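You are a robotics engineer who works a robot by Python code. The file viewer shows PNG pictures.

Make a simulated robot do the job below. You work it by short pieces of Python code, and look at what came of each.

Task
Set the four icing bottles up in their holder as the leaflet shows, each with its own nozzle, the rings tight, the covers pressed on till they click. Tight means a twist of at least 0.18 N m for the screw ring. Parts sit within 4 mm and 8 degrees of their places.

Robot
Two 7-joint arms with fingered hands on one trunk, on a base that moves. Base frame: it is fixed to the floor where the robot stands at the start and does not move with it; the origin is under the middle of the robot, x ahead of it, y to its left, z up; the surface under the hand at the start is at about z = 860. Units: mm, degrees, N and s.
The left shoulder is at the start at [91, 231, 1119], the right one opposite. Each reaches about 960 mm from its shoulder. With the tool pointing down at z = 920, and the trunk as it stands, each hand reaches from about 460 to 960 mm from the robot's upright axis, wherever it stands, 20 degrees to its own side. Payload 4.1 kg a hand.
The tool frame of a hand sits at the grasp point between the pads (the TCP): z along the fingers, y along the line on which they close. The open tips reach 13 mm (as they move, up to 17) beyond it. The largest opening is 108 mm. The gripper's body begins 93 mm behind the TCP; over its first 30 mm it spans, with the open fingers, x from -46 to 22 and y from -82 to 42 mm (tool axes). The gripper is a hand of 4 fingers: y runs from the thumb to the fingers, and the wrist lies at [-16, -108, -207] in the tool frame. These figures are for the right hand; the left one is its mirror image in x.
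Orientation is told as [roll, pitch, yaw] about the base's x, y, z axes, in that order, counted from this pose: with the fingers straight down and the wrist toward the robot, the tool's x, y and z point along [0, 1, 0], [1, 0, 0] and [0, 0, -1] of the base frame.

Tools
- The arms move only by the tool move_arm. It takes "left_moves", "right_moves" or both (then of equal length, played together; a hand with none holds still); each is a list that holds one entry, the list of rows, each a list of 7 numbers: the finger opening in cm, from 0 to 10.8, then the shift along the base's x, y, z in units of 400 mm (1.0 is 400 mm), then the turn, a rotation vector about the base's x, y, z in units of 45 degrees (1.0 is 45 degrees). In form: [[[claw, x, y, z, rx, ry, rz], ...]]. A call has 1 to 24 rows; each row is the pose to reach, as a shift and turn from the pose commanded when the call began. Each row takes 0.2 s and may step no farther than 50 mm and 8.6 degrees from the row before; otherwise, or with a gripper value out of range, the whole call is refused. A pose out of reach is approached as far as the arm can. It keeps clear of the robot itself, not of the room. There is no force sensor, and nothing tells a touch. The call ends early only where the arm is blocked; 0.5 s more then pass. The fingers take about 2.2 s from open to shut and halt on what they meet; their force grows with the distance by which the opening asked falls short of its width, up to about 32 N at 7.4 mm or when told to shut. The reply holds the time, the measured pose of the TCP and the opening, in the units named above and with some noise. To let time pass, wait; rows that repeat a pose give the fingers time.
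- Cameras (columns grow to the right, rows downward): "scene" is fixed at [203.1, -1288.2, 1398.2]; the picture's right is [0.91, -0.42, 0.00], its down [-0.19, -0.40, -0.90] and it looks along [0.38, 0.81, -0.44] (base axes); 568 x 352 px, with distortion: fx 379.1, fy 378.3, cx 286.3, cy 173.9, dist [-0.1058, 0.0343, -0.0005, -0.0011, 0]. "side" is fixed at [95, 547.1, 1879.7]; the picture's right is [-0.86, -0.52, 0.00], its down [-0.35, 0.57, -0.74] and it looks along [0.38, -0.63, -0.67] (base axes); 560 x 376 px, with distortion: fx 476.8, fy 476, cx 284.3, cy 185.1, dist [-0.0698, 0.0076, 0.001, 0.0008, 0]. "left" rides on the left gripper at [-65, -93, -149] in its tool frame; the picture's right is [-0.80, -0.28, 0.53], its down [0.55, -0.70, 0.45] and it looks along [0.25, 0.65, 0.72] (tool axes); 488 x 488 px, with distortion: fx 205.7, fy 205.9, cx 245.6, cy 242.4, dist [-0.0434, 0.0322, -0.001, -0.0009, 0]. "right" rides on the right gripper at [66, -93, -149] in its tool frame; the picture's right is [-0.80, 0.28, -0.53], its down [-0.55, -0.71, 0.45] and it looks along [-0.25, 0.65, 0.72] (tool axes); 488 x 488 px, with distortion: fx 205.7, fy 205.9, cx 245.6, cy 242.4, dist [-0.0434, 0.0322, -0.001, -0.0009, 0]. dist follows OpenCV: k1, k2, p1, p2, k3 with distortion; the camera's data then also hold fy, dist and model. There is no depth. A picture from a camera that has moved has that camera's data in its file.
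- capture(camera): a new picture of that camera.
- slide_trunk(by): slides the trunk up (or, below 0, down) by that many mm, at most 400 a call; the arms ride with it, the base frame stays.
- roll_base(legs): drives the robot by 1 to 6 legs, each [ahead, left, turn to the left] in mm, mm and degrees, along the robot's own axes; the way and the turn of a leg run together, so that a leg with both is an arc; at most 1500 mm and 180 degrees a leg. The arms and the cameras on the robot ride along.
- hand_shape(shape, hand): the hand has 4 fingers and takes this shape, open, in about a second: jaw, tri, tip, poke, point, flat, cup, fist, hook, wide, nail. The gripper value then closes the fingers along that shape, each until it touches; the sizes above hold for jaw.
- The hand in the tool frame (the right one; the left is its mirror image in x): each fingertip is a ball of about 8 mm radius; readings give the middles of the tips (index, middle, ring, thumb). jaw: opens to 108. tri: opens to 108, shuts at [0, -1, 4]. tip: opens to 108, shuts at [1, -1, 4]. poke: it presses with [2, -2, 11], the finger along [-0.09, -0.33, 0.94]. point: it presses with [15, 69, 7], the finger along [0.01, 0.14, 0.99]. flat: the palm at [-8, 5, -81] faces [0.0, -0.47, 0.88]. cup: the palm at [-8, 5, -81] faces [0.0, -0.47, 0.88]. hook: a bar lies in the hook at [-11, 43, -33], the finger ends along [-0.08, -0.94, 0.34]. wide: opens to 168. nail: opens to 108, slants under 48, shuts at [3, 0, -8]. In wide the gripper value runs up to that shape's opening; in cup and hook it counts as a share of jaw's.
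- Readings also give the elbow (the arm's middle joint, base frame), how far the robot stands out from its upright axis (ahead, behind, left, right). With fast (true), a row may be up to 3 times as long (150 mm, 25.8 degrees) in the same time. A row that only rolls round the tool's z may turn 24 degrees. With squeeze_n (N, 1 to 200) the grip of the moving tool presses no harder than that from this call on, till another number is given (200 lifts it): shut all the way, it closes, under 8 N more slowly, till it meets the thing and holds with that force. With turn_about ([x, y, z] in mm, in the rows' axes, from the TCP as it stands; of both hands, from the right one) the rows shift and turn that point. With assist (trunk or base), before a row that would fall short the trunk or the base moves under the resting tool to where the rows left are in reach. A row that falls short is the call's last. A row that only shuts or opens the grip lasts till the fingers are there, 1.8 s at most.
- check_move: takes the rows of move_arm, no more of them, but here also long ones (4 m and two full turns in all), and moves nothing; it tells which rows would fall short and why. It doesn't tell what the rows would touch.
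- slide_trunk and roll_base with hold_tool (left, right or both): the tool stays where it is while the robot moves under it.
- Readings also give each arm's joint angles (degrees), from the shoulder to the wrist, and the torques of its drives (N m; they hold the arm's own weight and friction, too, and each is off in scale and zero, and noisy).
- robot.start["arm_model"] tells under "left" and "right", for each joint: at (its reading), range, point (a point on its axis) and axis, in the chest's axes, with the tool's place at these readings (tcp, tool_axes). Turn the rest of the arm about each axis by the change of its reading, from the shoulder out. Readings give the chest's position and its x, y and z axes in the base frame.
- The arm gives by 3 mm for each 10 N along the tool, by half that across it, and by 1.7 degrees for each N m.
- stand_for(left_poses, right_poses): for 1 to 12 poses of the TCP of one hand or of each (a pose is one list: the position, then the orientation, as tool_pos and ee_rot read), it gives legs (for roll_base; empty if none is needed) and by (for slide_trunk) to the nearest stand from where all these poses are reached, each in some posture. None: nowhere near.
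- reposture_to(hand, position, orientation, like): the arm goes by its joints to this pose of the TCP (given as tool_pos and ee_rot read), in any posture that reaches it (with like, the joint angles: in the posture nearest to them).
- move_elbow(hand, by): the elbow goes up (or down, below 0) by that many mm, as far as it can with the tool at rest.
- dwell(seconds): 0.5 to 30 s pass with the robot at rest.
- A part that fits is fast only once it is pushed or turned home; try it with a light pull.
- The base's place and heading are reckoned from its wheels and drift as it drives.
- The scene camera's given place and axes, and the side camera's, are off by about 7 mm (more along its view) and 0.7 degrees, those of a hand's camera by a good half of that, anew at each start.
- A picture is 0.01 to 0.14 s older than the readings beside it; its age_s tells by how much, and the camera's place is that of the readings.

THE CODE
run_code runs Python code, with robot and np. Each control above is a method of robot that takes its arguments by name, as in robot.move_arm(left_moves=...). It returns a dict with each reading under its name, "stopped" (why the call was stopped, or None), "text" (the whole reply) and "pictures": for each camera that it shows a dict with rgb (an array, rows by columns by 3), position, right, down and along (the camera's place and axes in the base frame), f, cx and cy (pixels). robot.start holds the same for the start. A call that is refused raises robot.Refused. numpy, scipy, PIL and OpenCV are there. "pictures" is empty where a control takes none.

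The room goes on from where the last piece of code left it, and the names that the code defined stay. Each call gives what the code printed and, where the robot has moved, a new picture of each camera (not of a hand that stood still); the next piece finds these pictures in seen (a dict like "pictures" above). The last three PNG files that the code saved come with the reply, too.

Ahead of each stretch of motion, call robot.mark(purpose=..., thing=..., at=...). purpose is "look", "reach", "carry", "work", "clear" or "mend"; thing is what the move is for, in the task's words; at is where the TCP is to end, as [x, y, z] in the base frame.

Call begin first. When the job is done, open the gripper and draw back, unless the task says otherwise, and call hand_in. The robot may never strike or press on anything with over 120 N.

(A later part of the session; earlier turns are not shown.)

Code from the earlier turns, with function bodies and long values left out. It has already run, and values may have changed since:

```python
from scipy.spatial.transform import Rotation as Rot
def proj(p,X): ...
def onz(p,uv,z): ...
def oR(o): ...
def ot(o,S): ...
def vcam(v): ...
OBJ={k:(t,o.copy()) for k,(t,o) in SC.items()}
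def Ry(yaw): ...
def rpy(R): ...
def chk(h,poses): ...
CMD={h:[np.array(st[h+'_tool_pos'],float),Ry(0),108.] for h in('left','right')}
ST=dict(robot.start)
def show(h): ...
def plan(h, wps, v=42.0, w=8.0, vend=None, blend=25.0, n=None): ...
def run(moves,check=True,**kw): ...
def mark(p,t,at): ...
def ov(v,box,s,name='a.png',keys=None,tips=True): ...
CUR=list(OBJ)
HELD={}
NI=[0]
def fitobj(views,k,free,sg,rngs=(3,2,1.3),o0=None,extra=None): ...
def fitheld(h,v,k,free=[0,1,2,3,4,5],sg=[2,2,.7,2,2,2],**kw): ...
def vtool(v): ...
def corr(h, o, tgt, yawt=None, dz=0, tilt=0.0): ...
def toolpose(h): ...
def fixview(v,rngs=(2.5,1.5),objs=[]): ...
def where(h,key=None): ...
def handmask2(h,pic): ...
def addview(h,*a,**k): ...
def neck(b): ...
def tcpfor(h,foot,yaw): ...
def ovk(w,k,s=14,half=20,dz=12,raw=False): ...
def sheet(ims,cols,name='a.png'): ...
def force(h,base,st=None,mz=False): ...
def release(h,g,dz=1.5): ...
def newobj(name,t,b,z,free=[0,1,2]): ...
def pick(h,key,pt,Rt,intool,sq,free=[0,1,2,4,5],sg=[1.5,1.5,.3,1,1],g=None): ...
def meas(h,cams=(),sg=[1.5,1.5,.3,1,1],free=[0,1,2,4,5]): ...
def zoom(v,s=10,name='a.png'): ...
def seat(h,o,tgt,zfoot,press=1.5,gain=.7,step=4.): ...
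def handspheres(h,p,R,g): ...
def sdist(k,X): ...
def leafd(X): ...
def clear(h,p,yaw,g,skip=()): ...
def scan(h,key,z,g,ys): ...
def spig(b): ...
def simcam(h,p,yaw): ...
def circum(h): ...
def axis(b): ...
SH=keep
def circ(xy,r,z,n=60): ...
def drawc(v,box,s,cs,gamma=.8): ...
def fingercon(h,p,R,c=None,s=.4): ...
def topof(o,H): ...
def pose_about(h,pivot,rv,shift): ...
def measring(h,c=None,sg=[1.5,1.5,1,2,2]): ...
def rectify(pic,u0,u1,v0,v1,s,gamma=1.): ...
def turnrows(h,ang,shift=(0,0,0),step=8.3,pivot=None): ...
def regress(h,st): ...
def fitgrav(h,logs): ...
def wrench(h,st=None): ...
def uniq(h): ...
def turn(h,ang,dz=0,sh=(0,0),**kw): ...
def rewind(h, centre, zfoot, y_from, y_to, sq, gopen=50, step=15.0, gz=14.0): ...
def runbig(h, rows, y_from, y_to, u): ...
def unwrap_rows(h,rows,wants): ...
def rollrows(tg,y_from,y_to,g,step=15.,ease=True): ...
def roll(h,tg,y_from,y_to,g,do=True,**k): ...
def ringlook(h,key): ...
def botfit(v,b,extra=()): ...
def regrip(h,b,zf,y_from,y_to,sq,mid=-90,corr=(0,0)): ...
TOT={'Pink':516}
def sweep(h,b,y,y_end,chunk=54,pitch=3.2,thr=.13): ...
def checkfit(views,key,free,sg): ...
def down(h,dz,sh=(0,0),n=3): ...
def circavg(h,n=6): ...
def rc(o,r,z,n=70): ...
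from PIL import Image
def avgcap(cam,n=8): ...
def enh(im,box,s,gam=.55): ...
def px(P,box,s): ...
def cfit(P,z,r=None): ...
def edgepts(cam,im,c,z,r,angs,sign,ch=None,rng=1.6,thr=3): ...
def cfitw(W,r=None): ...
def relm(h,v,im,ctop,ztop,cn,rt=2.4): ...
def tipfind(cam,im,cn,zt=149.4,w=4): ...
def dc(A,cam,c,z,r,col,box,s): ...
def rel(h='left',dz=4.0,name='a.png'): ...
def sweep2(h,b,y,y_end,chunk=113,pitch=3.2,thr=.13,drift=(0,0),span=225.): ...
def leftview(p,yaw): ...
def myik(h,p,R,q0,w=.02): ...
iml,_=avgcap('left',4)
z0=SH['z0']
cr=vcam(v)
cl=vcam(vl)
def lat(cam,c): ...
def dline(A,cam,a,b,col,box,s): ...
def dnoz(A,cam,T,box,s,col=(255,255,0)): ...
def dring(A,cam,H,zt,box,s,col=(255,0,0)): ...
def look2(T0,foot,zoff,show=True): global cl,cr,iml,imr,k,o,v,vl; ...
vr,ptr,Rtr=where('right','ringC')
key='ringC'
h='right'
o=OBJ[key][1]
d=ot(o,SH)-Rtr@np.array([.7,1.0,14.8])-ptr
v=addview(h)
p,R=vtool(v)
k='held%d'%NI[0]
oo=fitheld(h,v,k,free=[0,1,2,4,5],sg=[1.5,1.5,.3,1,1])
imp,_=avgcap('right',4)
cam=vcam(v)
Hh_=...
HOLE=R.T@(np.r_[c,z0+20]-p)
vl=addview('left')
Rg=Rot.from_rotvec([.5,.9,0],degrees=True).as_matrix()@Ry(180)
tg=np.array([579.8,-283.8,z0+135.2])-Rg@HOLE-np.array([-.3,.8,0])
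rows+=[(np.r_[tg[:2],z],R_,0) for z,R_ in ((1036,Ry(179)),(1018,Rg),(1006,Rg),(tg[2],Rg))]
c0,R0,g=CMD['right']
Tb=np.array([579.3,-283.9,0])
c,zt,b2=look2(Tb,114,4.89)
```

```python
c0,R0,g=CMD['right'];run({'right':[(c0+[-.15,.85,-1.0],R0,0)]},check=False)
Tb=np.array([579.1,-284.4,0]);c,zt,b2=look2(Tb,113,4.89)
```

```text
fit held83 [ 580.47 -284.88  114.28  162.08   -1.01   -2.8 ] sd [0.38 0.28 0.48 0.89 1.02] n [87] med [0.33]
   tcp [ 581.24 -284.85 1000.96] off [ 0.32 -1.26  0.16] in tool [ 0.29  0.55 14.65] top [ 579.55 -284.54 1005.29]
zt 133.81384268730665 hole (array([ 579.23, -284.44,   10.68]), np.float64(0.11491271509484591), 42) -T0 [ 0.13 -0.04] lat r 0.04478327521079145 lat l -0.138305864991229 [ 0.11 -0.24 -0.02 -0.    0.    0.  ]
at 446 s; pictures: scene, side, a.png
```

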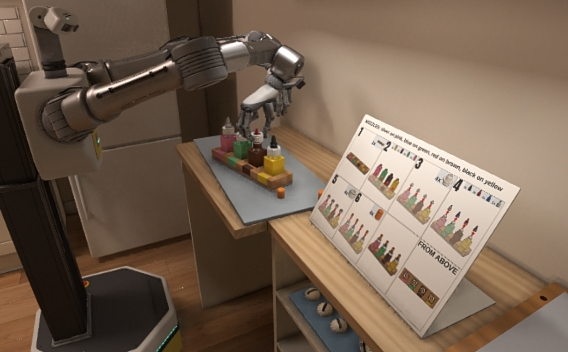

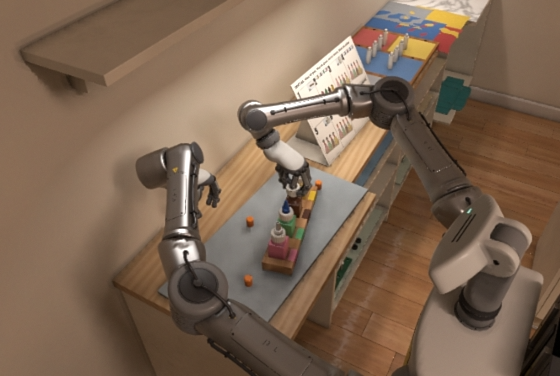

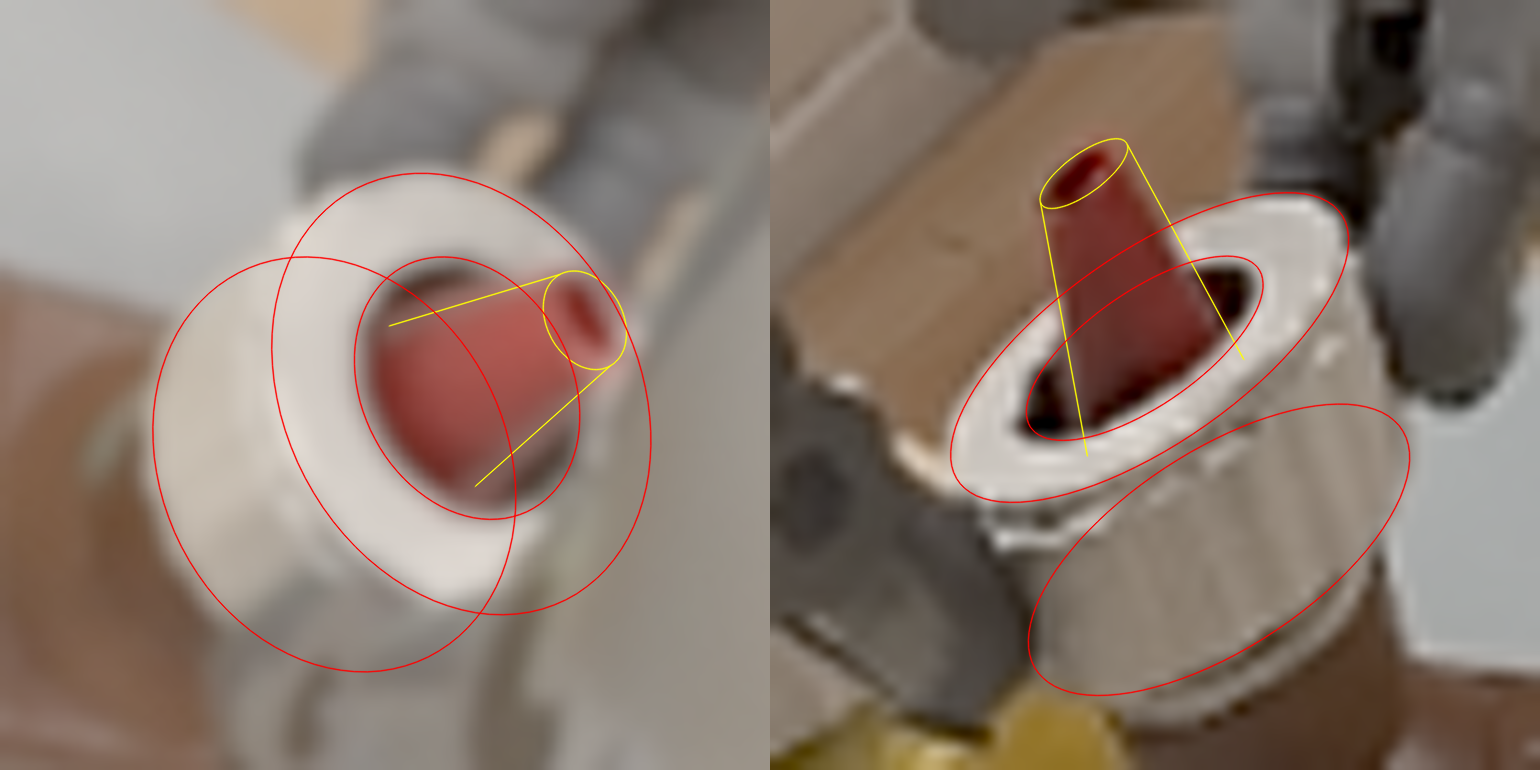

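```python
w=down('right',-4.3,(-.1,0),n=3)
if w[2]<2:
    HELD['right']['p']=np.array([0,1.3,14.9]);TOT['Brown']=0
    mark('work','screw ring (brown bottle)',[581,-284.5,991])
    run({'right':turnrows('right',-20,(0,.2,-5.2),step=6.5)},check=False);print(wrench('right')[0],ST['right_tool_pos'],CMD['right'][0])
c,zt,b2=look2(Tb,105,4.89)
```

```text
down -4.3 pos [580.2, -285.3, 997.3] cmd [ 580.81 -283.59  996.5 ] W [-0.25 -0.16  1.8   0.01]
[-1.21 -0.47  9.37 -0.    0.01  0.09] [580.4, -285.3, 995.7] [ 580.68 -283.91  991.3 ]
fit held84 [ 580.45 -283.38  109.67  142.3    -4.62   -2.3 ] sd [0.39 0.35 0.53 1.07 1.12] n [88] med [0.58]
   tcp [ 580.48 -283.33  995.75] off [-0.2   0.57  4.46] in tool [ 0.18 -0.26 14.04] top [ 579.69 -281.85 1000.63]
zt 128.61231920850253 hole (array([ 578.69, -280.76,   10.78]), np.float64(0.25154821485040557), 42) -T0 [-0.41  3.64] lat r 1.7406200728969836 lat l 1.5723863848341912 [-1.21 -0.47  9.37 -0.    0.01  0.09]
at 448 s; pictures: scene, right, side, a.png
```

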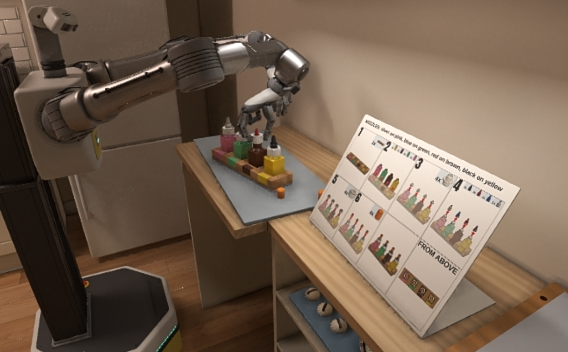

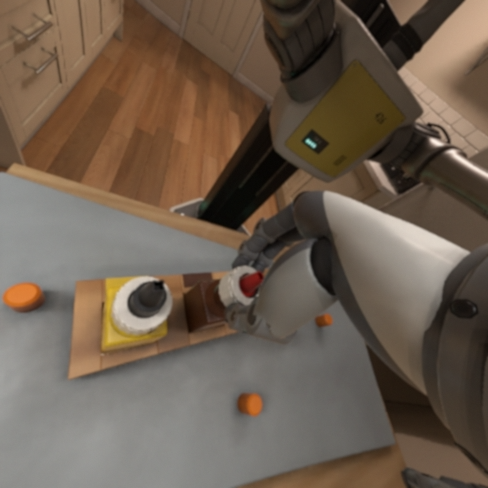

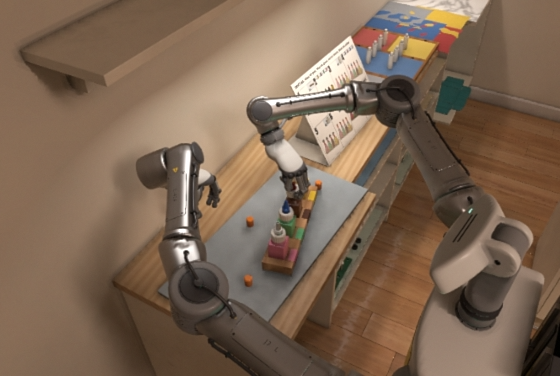

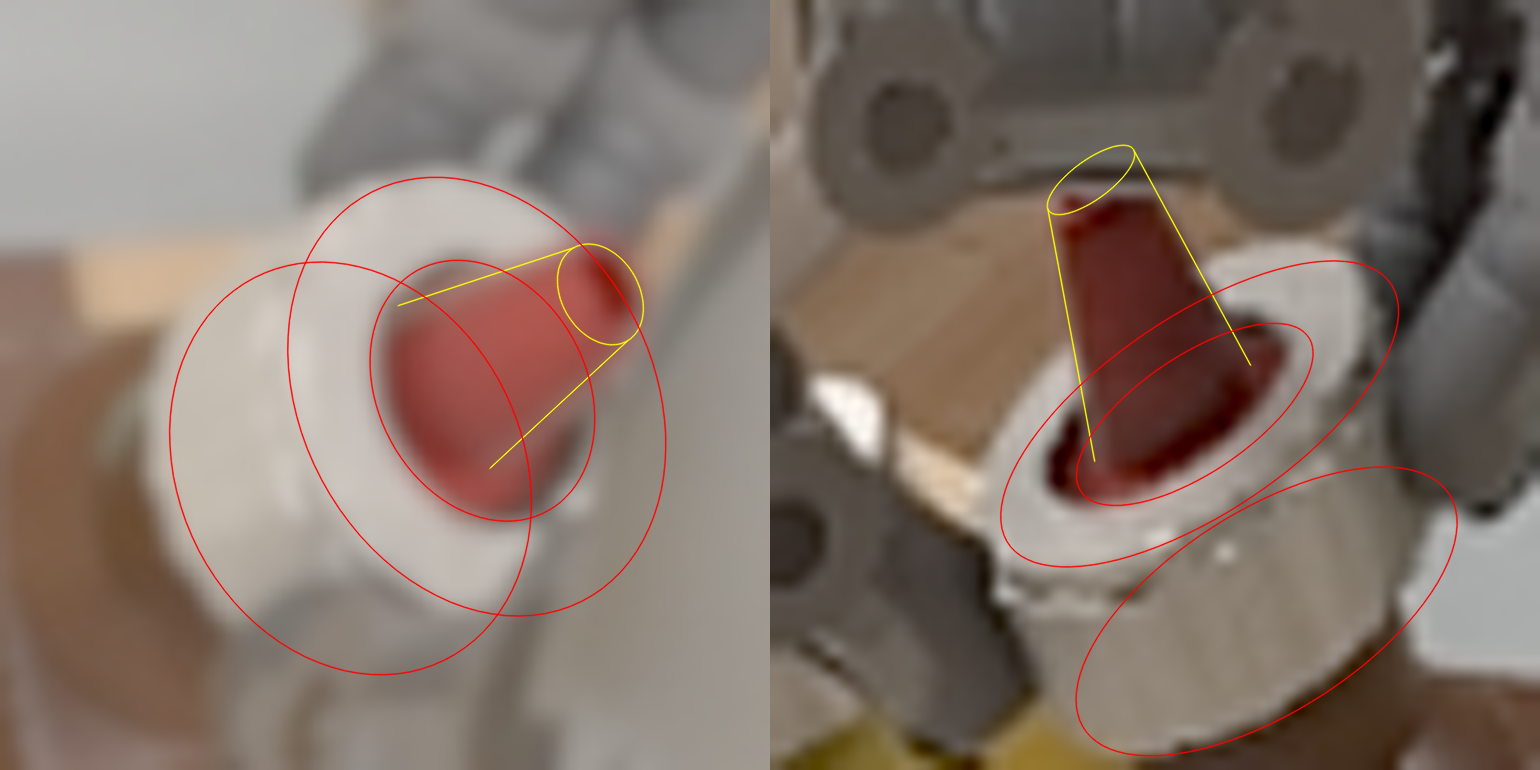

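```python
def tri2(ca,pa,cb,pb):
    A=np.zeros((3,3));b=np.zeros(3)
    for c_,p_ in ((ca,pa),(cb,pb)):
        o_=np.array(c_['position']);d_=onz(c_,p_,900)-o_;d_/=np.linalg.norm(d_);M=np.eye(3)-np.outer(d_,d_);A+=M;b+=M@o_
    X=np.linalg.solve(A,b);return X-[0,0,z0],np.linalg.norm(proj(ca,X[None])[0]-pa),np.linalg.norm(proj(cb,X[None])[0]-pb)
print('hole',tri2(cr,px((478,386),(205,250),11),cl,px((398,405),b2,14)))
print('tip r',onz(cr,px((608,287),(205,250),11),z0+149.4))
oj=fitobj([v,vl],k,[0,1,2,4,5],[2,2,2,4,4]) if False else None
v['skip'].discard(k);vl['skip'].discard(k);oj=fitobj([v,vl],k,[0,1,2,4,5],[2,2,2,4,4],rngs=(2.5,1.5,1.2));print(topof(oj,20)-[0,0,z0]);v['skip'].add(k);vl['skip'].add(k)
ov(vl,(b2[0]-8,b2[1]-5,b2[2]+12,b2[3]+25),11,'a.png',tips=False)
Image.fromarray(enh(iml,(b2[0]-8,b2[1]-5,b2[2]+12,b2[3]+25),11,.55)).save('b.png')
```

```text
hole (array([ 579.6 , -282.43,  129.97]), np.float64(0.2415672414429028), np.float64(0.20254453077080536))
tip r [ 578.43 -283.66 1021.43]
fit held84 [ 579.63 -284.17  110.28  142.3    -5.56    1.03] sd [0.23 0.28 0.15 0.76 0.72] n [86, 94] med [0.35, 0.38]
[ 579.98 -282.23  130.18]
at 448 s; pictures: a.png, b.png
```

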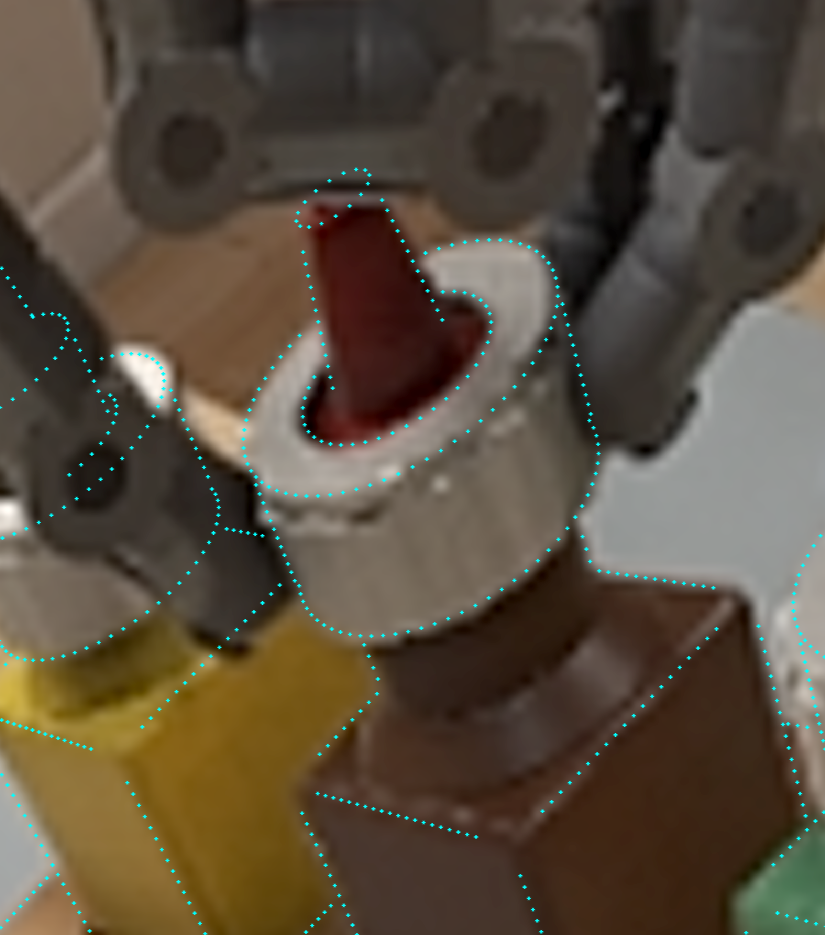

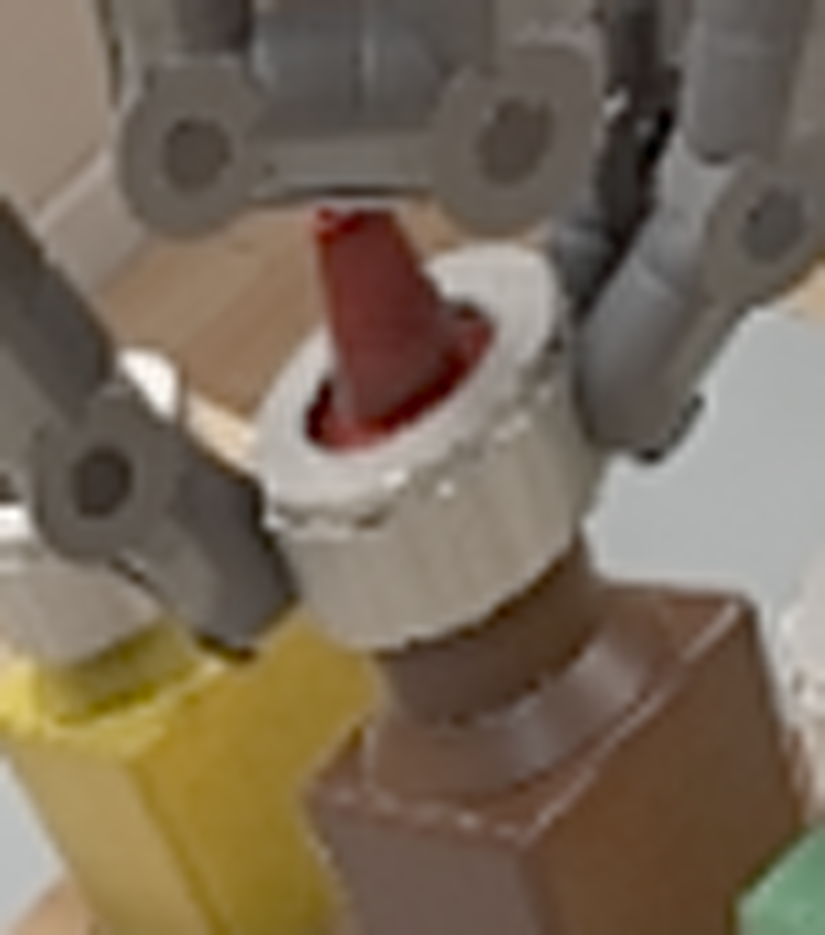

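```python
def look3():
    global v,vl,k,oj
    v,k,o=measring('right');vl=addview('left',keys=CUR+[k],skip=[k]);fixview(vl)
    v['skip'].discard(k);vl['skip'].discard(k);oj=fitobj([v,vl],k,[0,1,2,4,5],[2,2,2,4,4],rngs=(2.5,1.5,1.2));v['skip'].add(k);vl['skip'].add(k)
    v['E'].pop(k,None);vl['E'].pop(k,None);p,R=vtool(v);HELD['right'].update(p=R.T@(ot(oj,SH)-p),R=R.T@oR(oj))
    print('top',topof(oj,20)-[0,0,z0],'in tool',HELD['right']['p'],'W',wrench('right')[0])
    A=enh(avgcap('right',2)[0],(205,250,275,320),11,.55);B=enh(avgcap('left',2)[0],(b2[0]-8,b2[1],b2[0]+62,b2[1]+70),11,.55);Image.fromarray(np.hstack([A,B])).save('a.png')
mark('mend','screw ring (brown bottle)',[580,-285,996.5])
c0,R0,g=CMD['right'];piv=np.array([579.85,-282.6,z0+127-4.4])
rows=[(c0+[0,0,3.0],R0,0),(c0+[-.7,-1.7,4.4],R0,0)]
for a in (1.8,3.5):
    p,R=pose_about('right',piv,[a,-.3*a/3.5,0],np.array([-.7,-1.9,4.4]));rows.append((p,R,0))
run({'right':rows},check=False);look3()
```

```text
fit held85 [ 579.89 -285.38  110.06  141.96   -2.84   -2.32] sd [0.38 0.35 0.5  1.04 1.08] n [89] med [0.42]
   tcp [ 579.67 -285.6   996.18] off [-0.32 -0.01  0.57] in tool [ 0.75 -0.58 14.05] top [ 579.13 -284.44 1001.06]
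fit held85 [ 579.47 -286.04  110.7   141.96   -3.32    0.57] sd [0.23 0.3  0.15 0.75 0.75] n [82, 92] med [0.38, 0.4]
top [ 579.67 -284.88  130.66] in tool [ 1.46 -0.39 13.37] W [ 0.25 -0.53  3.2  -0.01 -0.   -0.01]
at 449 s; pictures: scene, right, side, a.png
```

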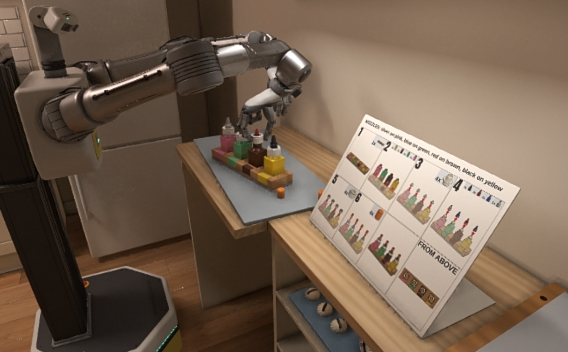

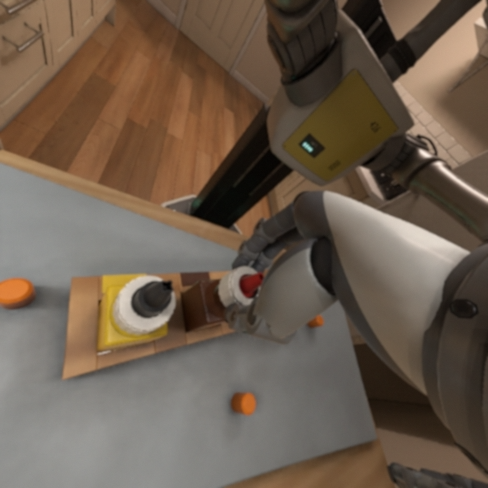

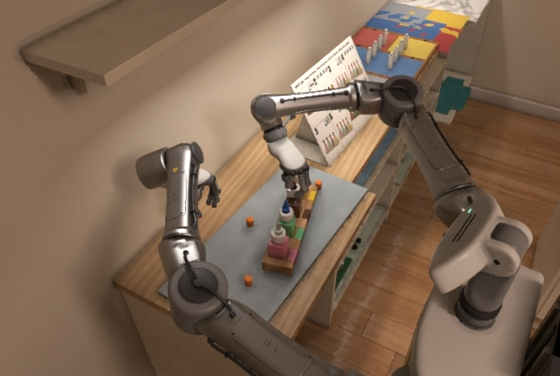

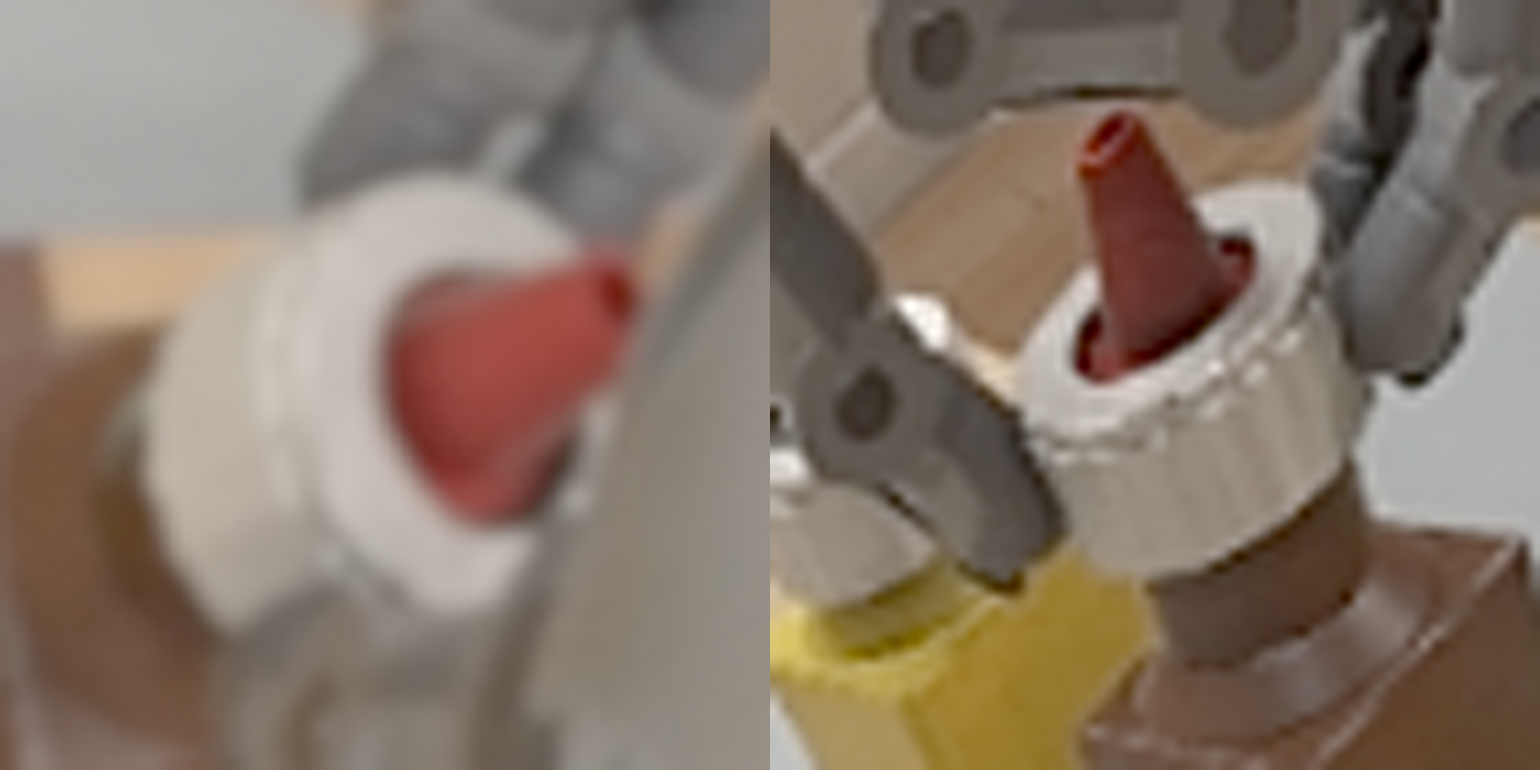

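```python
cr=vcam(v);cl=vcam(vl);bb=(b2[0]-8,b2[1])
print('tip',tri2(cr,px((618,290),(205,250),11),cl,px((340,140),bb,11)))
print('hole',tri2(cr,px((482,388),(205,250),11),cl,px((396,308),bb,11)))
o0=OBJ['Brown'][1].copy();checkfit([v,vl],'Brown',[0,1,3,4,5],[2,2,3,3,3]);OBJ['Brown'][1][:]=o0
o0=OBJ['NozB'][1].copy();v['skip'].discard(k);vl['skip'].discard(k)
oo=fitobj([v,vl],'NozB',[0,1,2,4,5],[2,2,.5,3,3]).copy();print(topof(oo,18)-[0,0,z0],topof(oo,39.6)-[0,0,z0])
ov(vl,(b2[0]-8,b2[1],b2[0]+62,b2[1]+70),12,'a.png',tips=False);ov(v,(205,250,275,320),12,'b.png',tips=False)
OBJ['NozB'][1][:]=o0;v['skip'].add(k);vl['skip'].add(k)
```

```text
tip (array([ 578.07, -286.47,  149.05]), np.float64(1.1522938846701036), np.float64(0.9858027042201998))
hole (array([ 579.17, -284.76,  130.32]), np.float64(0.6640633262857308), np.float64(0.5562136173780946))
fit Brown [ 579.18 -283.7     8.     16.35    0.18    0.14] sd [0.31 0.62 0.49 0.47 0.27] n [92, 81] med [0.4, 0.33]
   was [ 579.53 -284.18    8.     15.67    0.      0.  ]
fit NozB [ 579.39 -284.7   109.84    0.      0.2    -0.01] sd [0.82 1.26 0.45 1.88 1.46] n [28] med [0.26]
[ 579.38 -284.76  127.84] [ 579.38 -284.84  149.44]
at 449 s; pictures: a.png, b.png
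```

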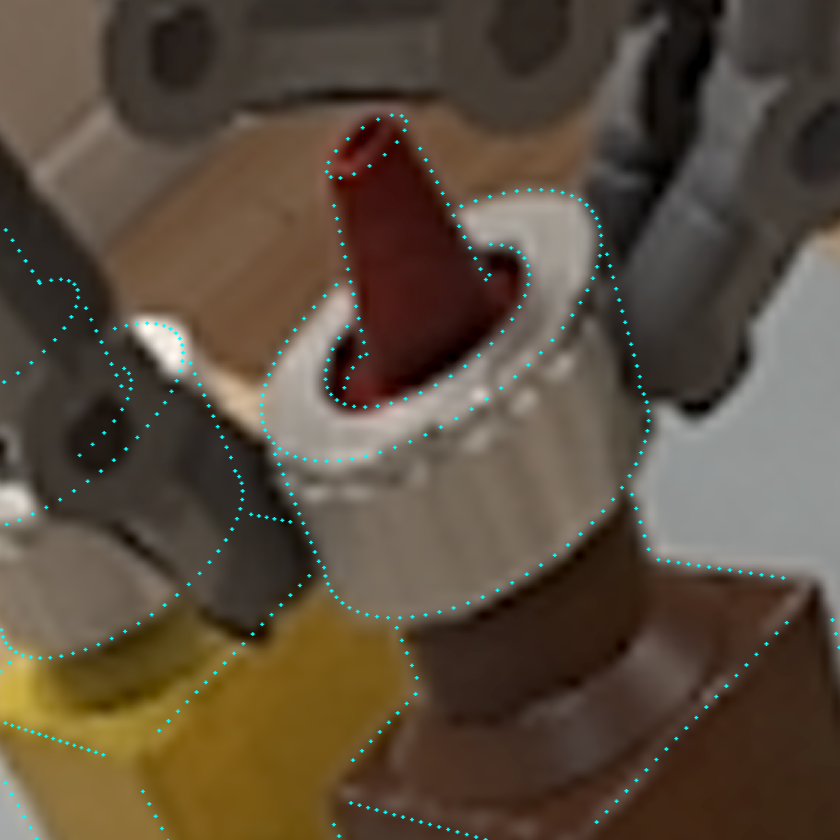

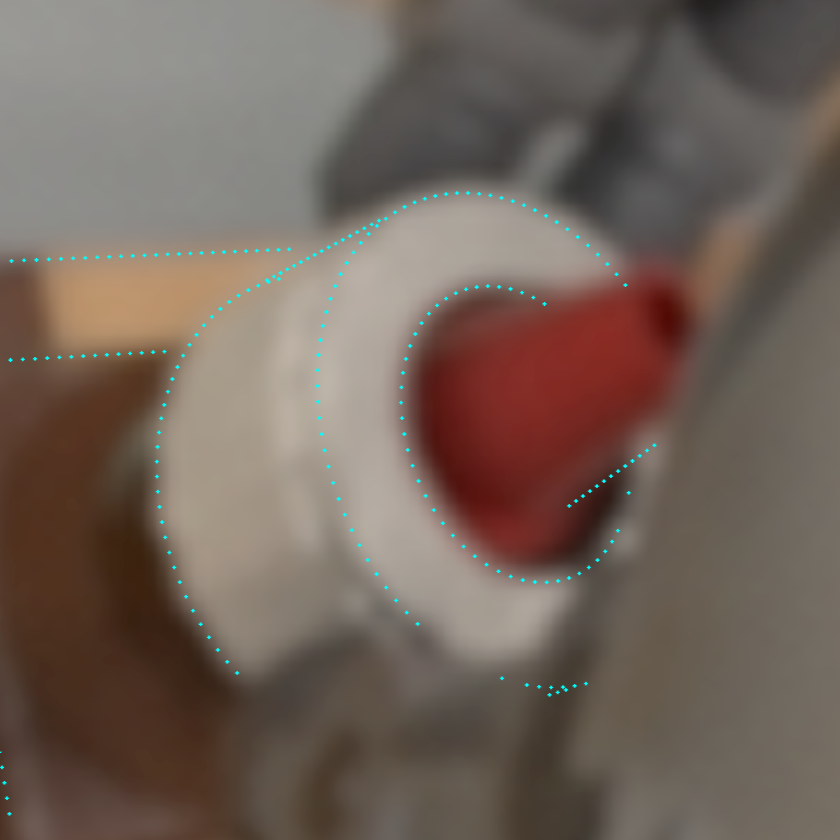

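```python
c0,R0,g=CMD['right']
run({'right':[(c0+[0,0,1.5],R0,0),(c0+[-.9,-1.3,1.5],R0,0)]},check=False);look3()
```

```text
fit held86 [ 579.   -287.77  111.42  142.04   -1.99   -0.66] sd [0.36 0.34 0.5  1.   1.  ] n [88] med [0.3]
   tcp [ 579.36 -287.33  997.15] off [ 0.26 -0.45  0.04] in tool [ 1.54 -0.26 13.61] top [ 578.78 -287.11 1002.44]
fit held86 [ 578.79 -287.26  110.73  142.04   -1.35   -0.1 ] sd [0.22 0.29 0.14 0.74 0.69] n [82, 92] med [0.36, 0.37]
top [ 578.75 -286.79  130.72] in tool [ 1.18  0.08 14.35] W [-0.25 -0.3   0.72 -0.02 -0.   -0.03]
at 450 s; pictures: scene, side, a.png
```

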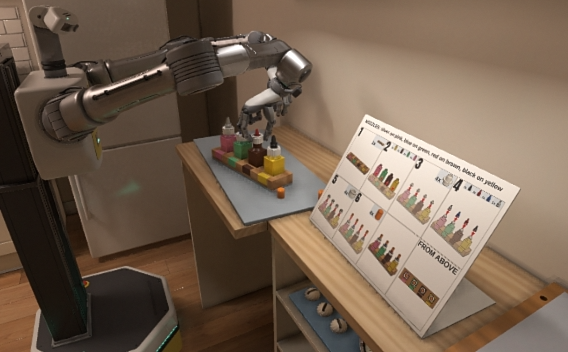

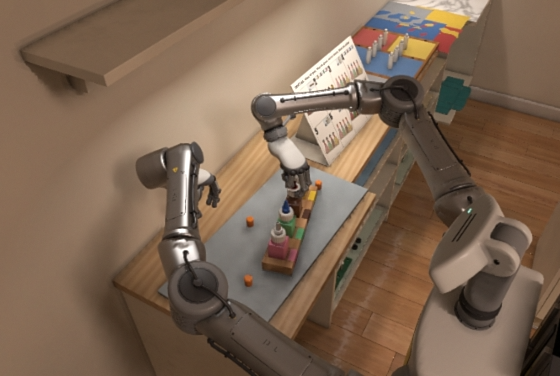

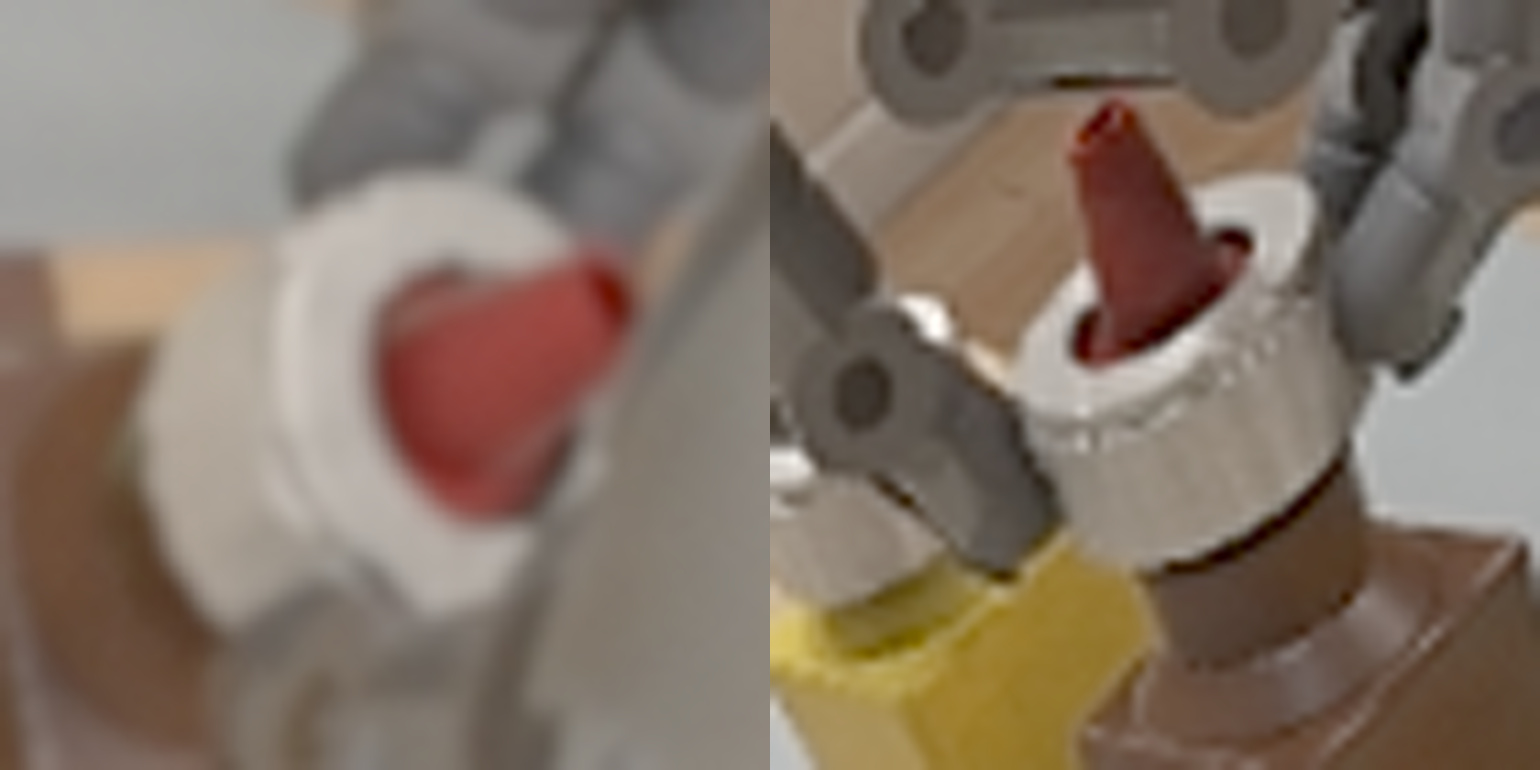

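```python
imr,_=avgcap('right',6);iml,_=avgcap('left',6);cr=vcam(v);cl=vcam(vl)
bL=(b2[0]+2,b2[1]+4,b2[0]+54,b2[1]+62);bR=(228,262,272,306)
A=enh(iml,bL,17,.5).copy();B=enh(imr,bR,20,.5).copy()
Image.fromarray(A).save('a.png')
def dnoz2(A,cam,S,T,box,s,col=(255,255,0)):
    dc(A,cam,T,z0+149.4,3.7,col,box,s);dc(A,cam,S,z0+128,10.2,col,box,s);d,l=lat(cam,T)
    for sg in (-1,1): dline(A,cam,np.r_[T[:2]+sg*l*3.7,z0+149.4],np.r_[S[:2]+sg*l*7.4,z0+128],col,box,s)
S_=np.array([578.8,-286.8]);T_=np.array([578.8,-287.5])
dnoz2(A,cl,S_,T_,bL,17);dnoz2(B,cr,S_,T_,bR,20)
dc(A,cl,axis('Brown'),z0+106.4,13.8,(0,255,255),bL,17);dc(A,cl,axis('Brown'),z0+109.3,13.4,(255,0,255),bL,17)
Image.fromarray(A).save('b.png');Image.fromarray(B).save('c.png')
```

```text
at 450 s; pictures: a.png, b.png, c.png
```

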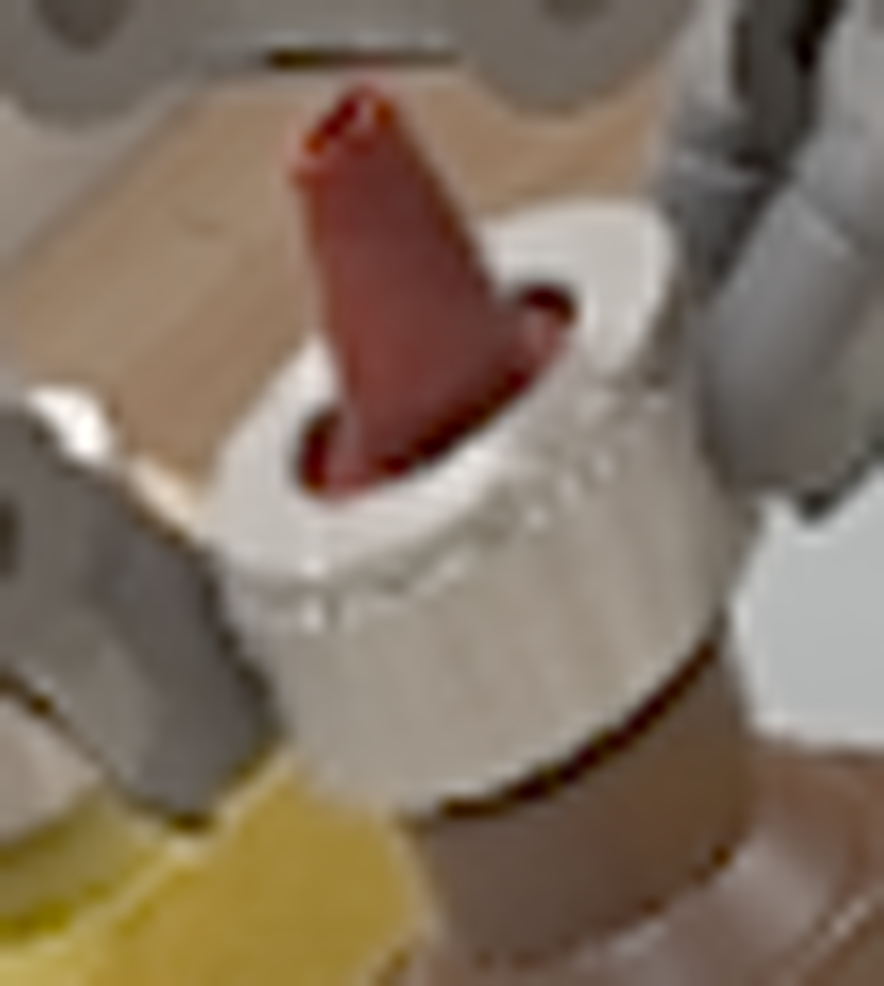

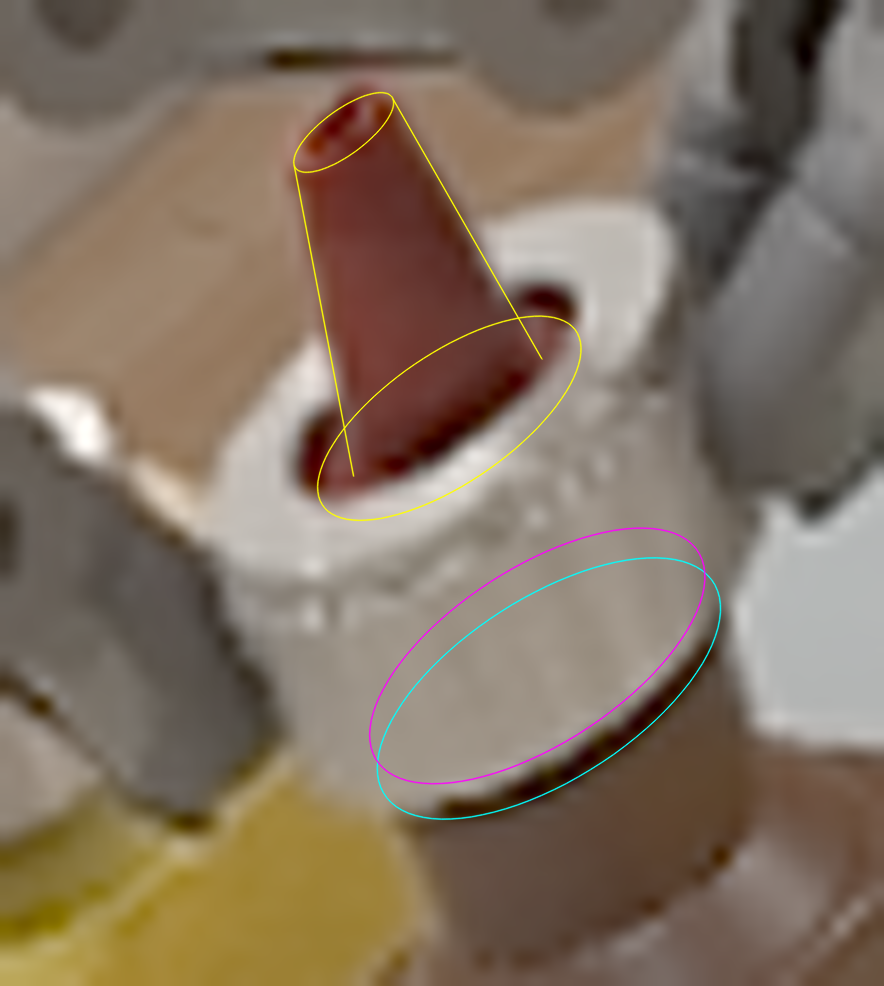

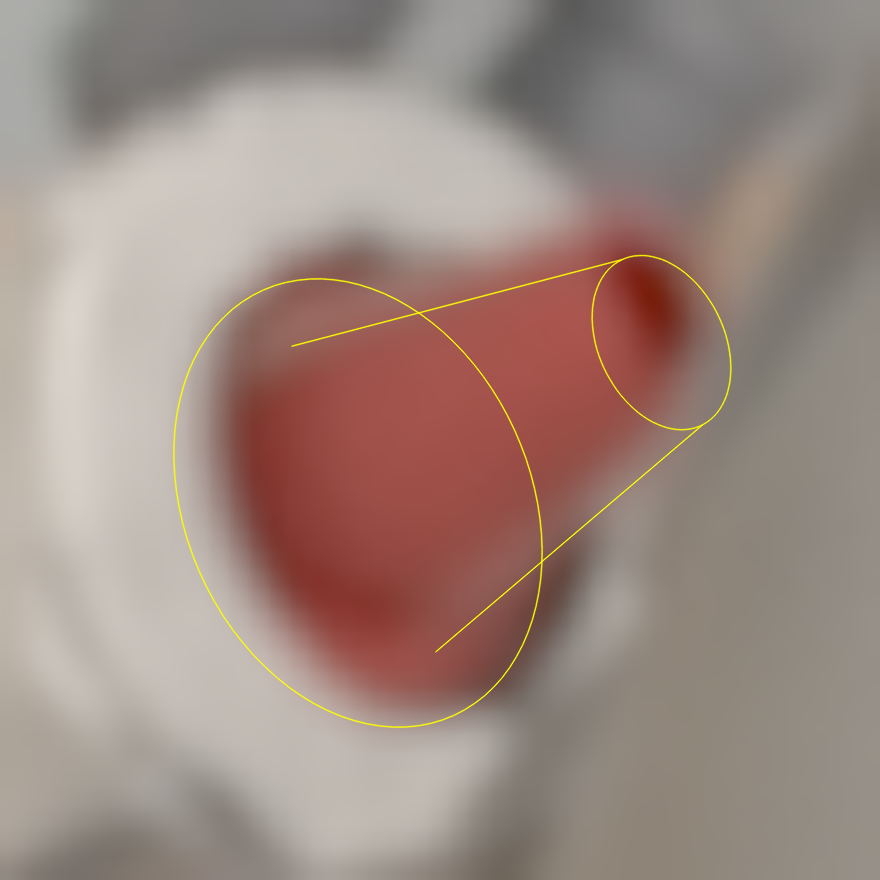

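```python
c0,R0,g=CMD['right'];piv=np.array([578.8,-287,z0+128])
p,R=pose_about('right',piv,[.7,0,0],np.array([.45,2.5,0]))
run({'right':[(c0*.4+p*.6+[0,0,-.3],R,0),(p+[0,0,-1.2],R,0),(p+[0,0,-2.6],R,0)]},check=False);look3()
```

```text
fit held87 [ 578.85 -283.83  109.84  142.1    -3.31   -1.86] sd [0.39 0.37 0.5  1.1  1.11] n [79] med [0.52]
   tcp [ 579.21 -284.65  996.46] off [-0.34 -0.3   1.95] in tool [ 0.54  0.17 14.6 ] top [ 578.23 -282.73 1000.83]
fit held87 [ 578.53 -284.63  110.29  142.1    -4.19   -0.17] sd [0.23 0.3  0.14 0.77 0.73] n [78, 92] med [0.36, 0.42]
top [ 578.47 -283.17  130.24] in tool [ 1.37  0.21 14.09] W [-0.51 -1.46  4.12 -0.01 -0.   -0.03]
at 451 s; pictures: scene, right, side, a.png
```

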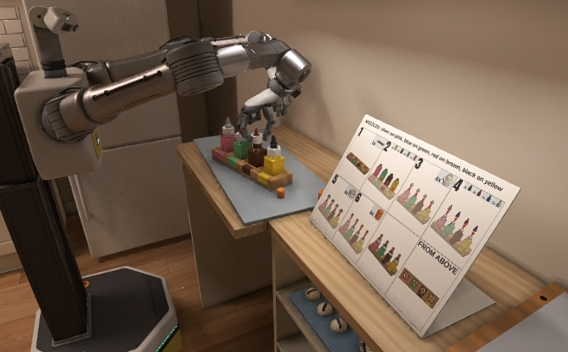

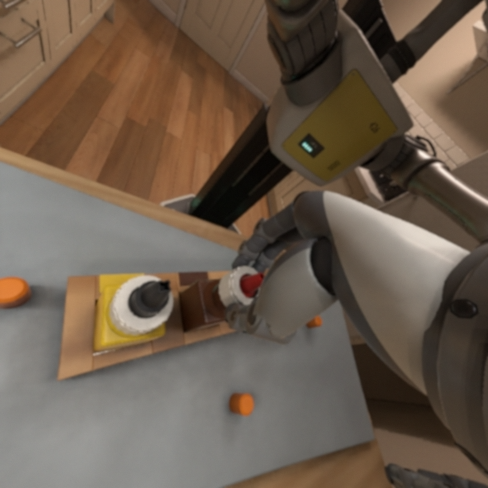

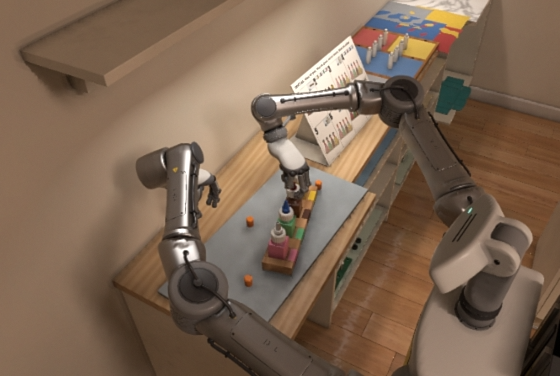

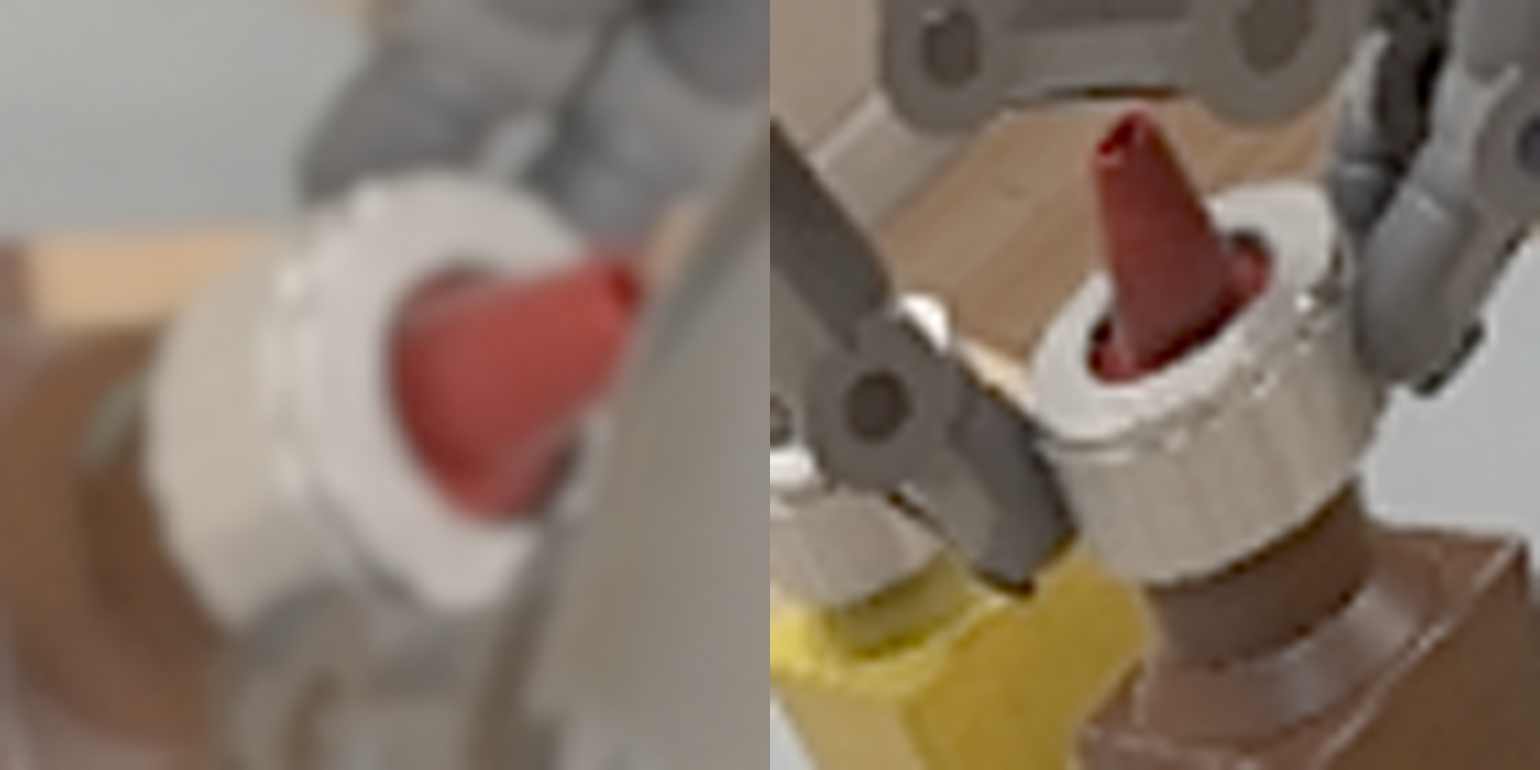

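```python
c0,R0,g=CMD['right'];HELD['right']['p']=np.array([1.1,.4,14.3])
rows=[(c0+[0,0,3.5],R0,0)];CM=list(CMD['right']);CMD['right']=[c0+[0,0,3.5],R0,0]
rows+=turnrows('right',38,(.6,-.3,1.7));CMD['right']=CM
print(chk('right',rows)['text'])
run({'right':rows});look3();show('right')
```

```text
every row is in reach
right fingertips at the last pose, as now bent (base frame): [[563.0, -300.0, 996.0], [555.0, -283.0, 997.0], [579.0, -261.0, 1073.0], [602.0, -276.0, 997.0]]
fit held88 [ 580.05 -283.55  113.85 -179.69    0.3    -1.75] sd [0.41 0.31 0.47 0.97 1.08] n [86] med [0.49]
   tcp [ 580.91 -283.92 1000.56] off [0.73 0.13 0.85] in tool [ 0.68  0.16 14.69] top [ 579.47 -283.65 1004.87]
fit held88 [ 578.81 -283.72  113.6  -179.69    0.5     1.43] sd [0.27 0.25 0.16 0.73 0.73] n [93, 88] med [0.32, 0.38]
top [ 579.31 -283.89  133.59] in tool [ 0.47  1.38 15.01] W [ 0.   -0.64 -0.57 -0.02  0.01  0.02]
right t 453.0 pos [581.0, -283.9, 999.6] rot [-4.8, -2.3, -161.6] open 31.1 cmd [ 580.18 -284.05  999.71] [  -4.55   -2.05 -161.89] 0
  tips [[10.4, 20.4, 4.6], [-8.3, 23.2, 3.7], [-27.6, -3.5, -71.4], [-1.4, -24.1, 3.2]] q [105.3, 57.1, -95.8, 86.2, 135.9, -114.8, -150.4] tq [24.83, 5.2, 8.77, -2.75, -0.47, -0.42, 0.03]
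at 453 s; pictures: scene, right, side, a.png
```

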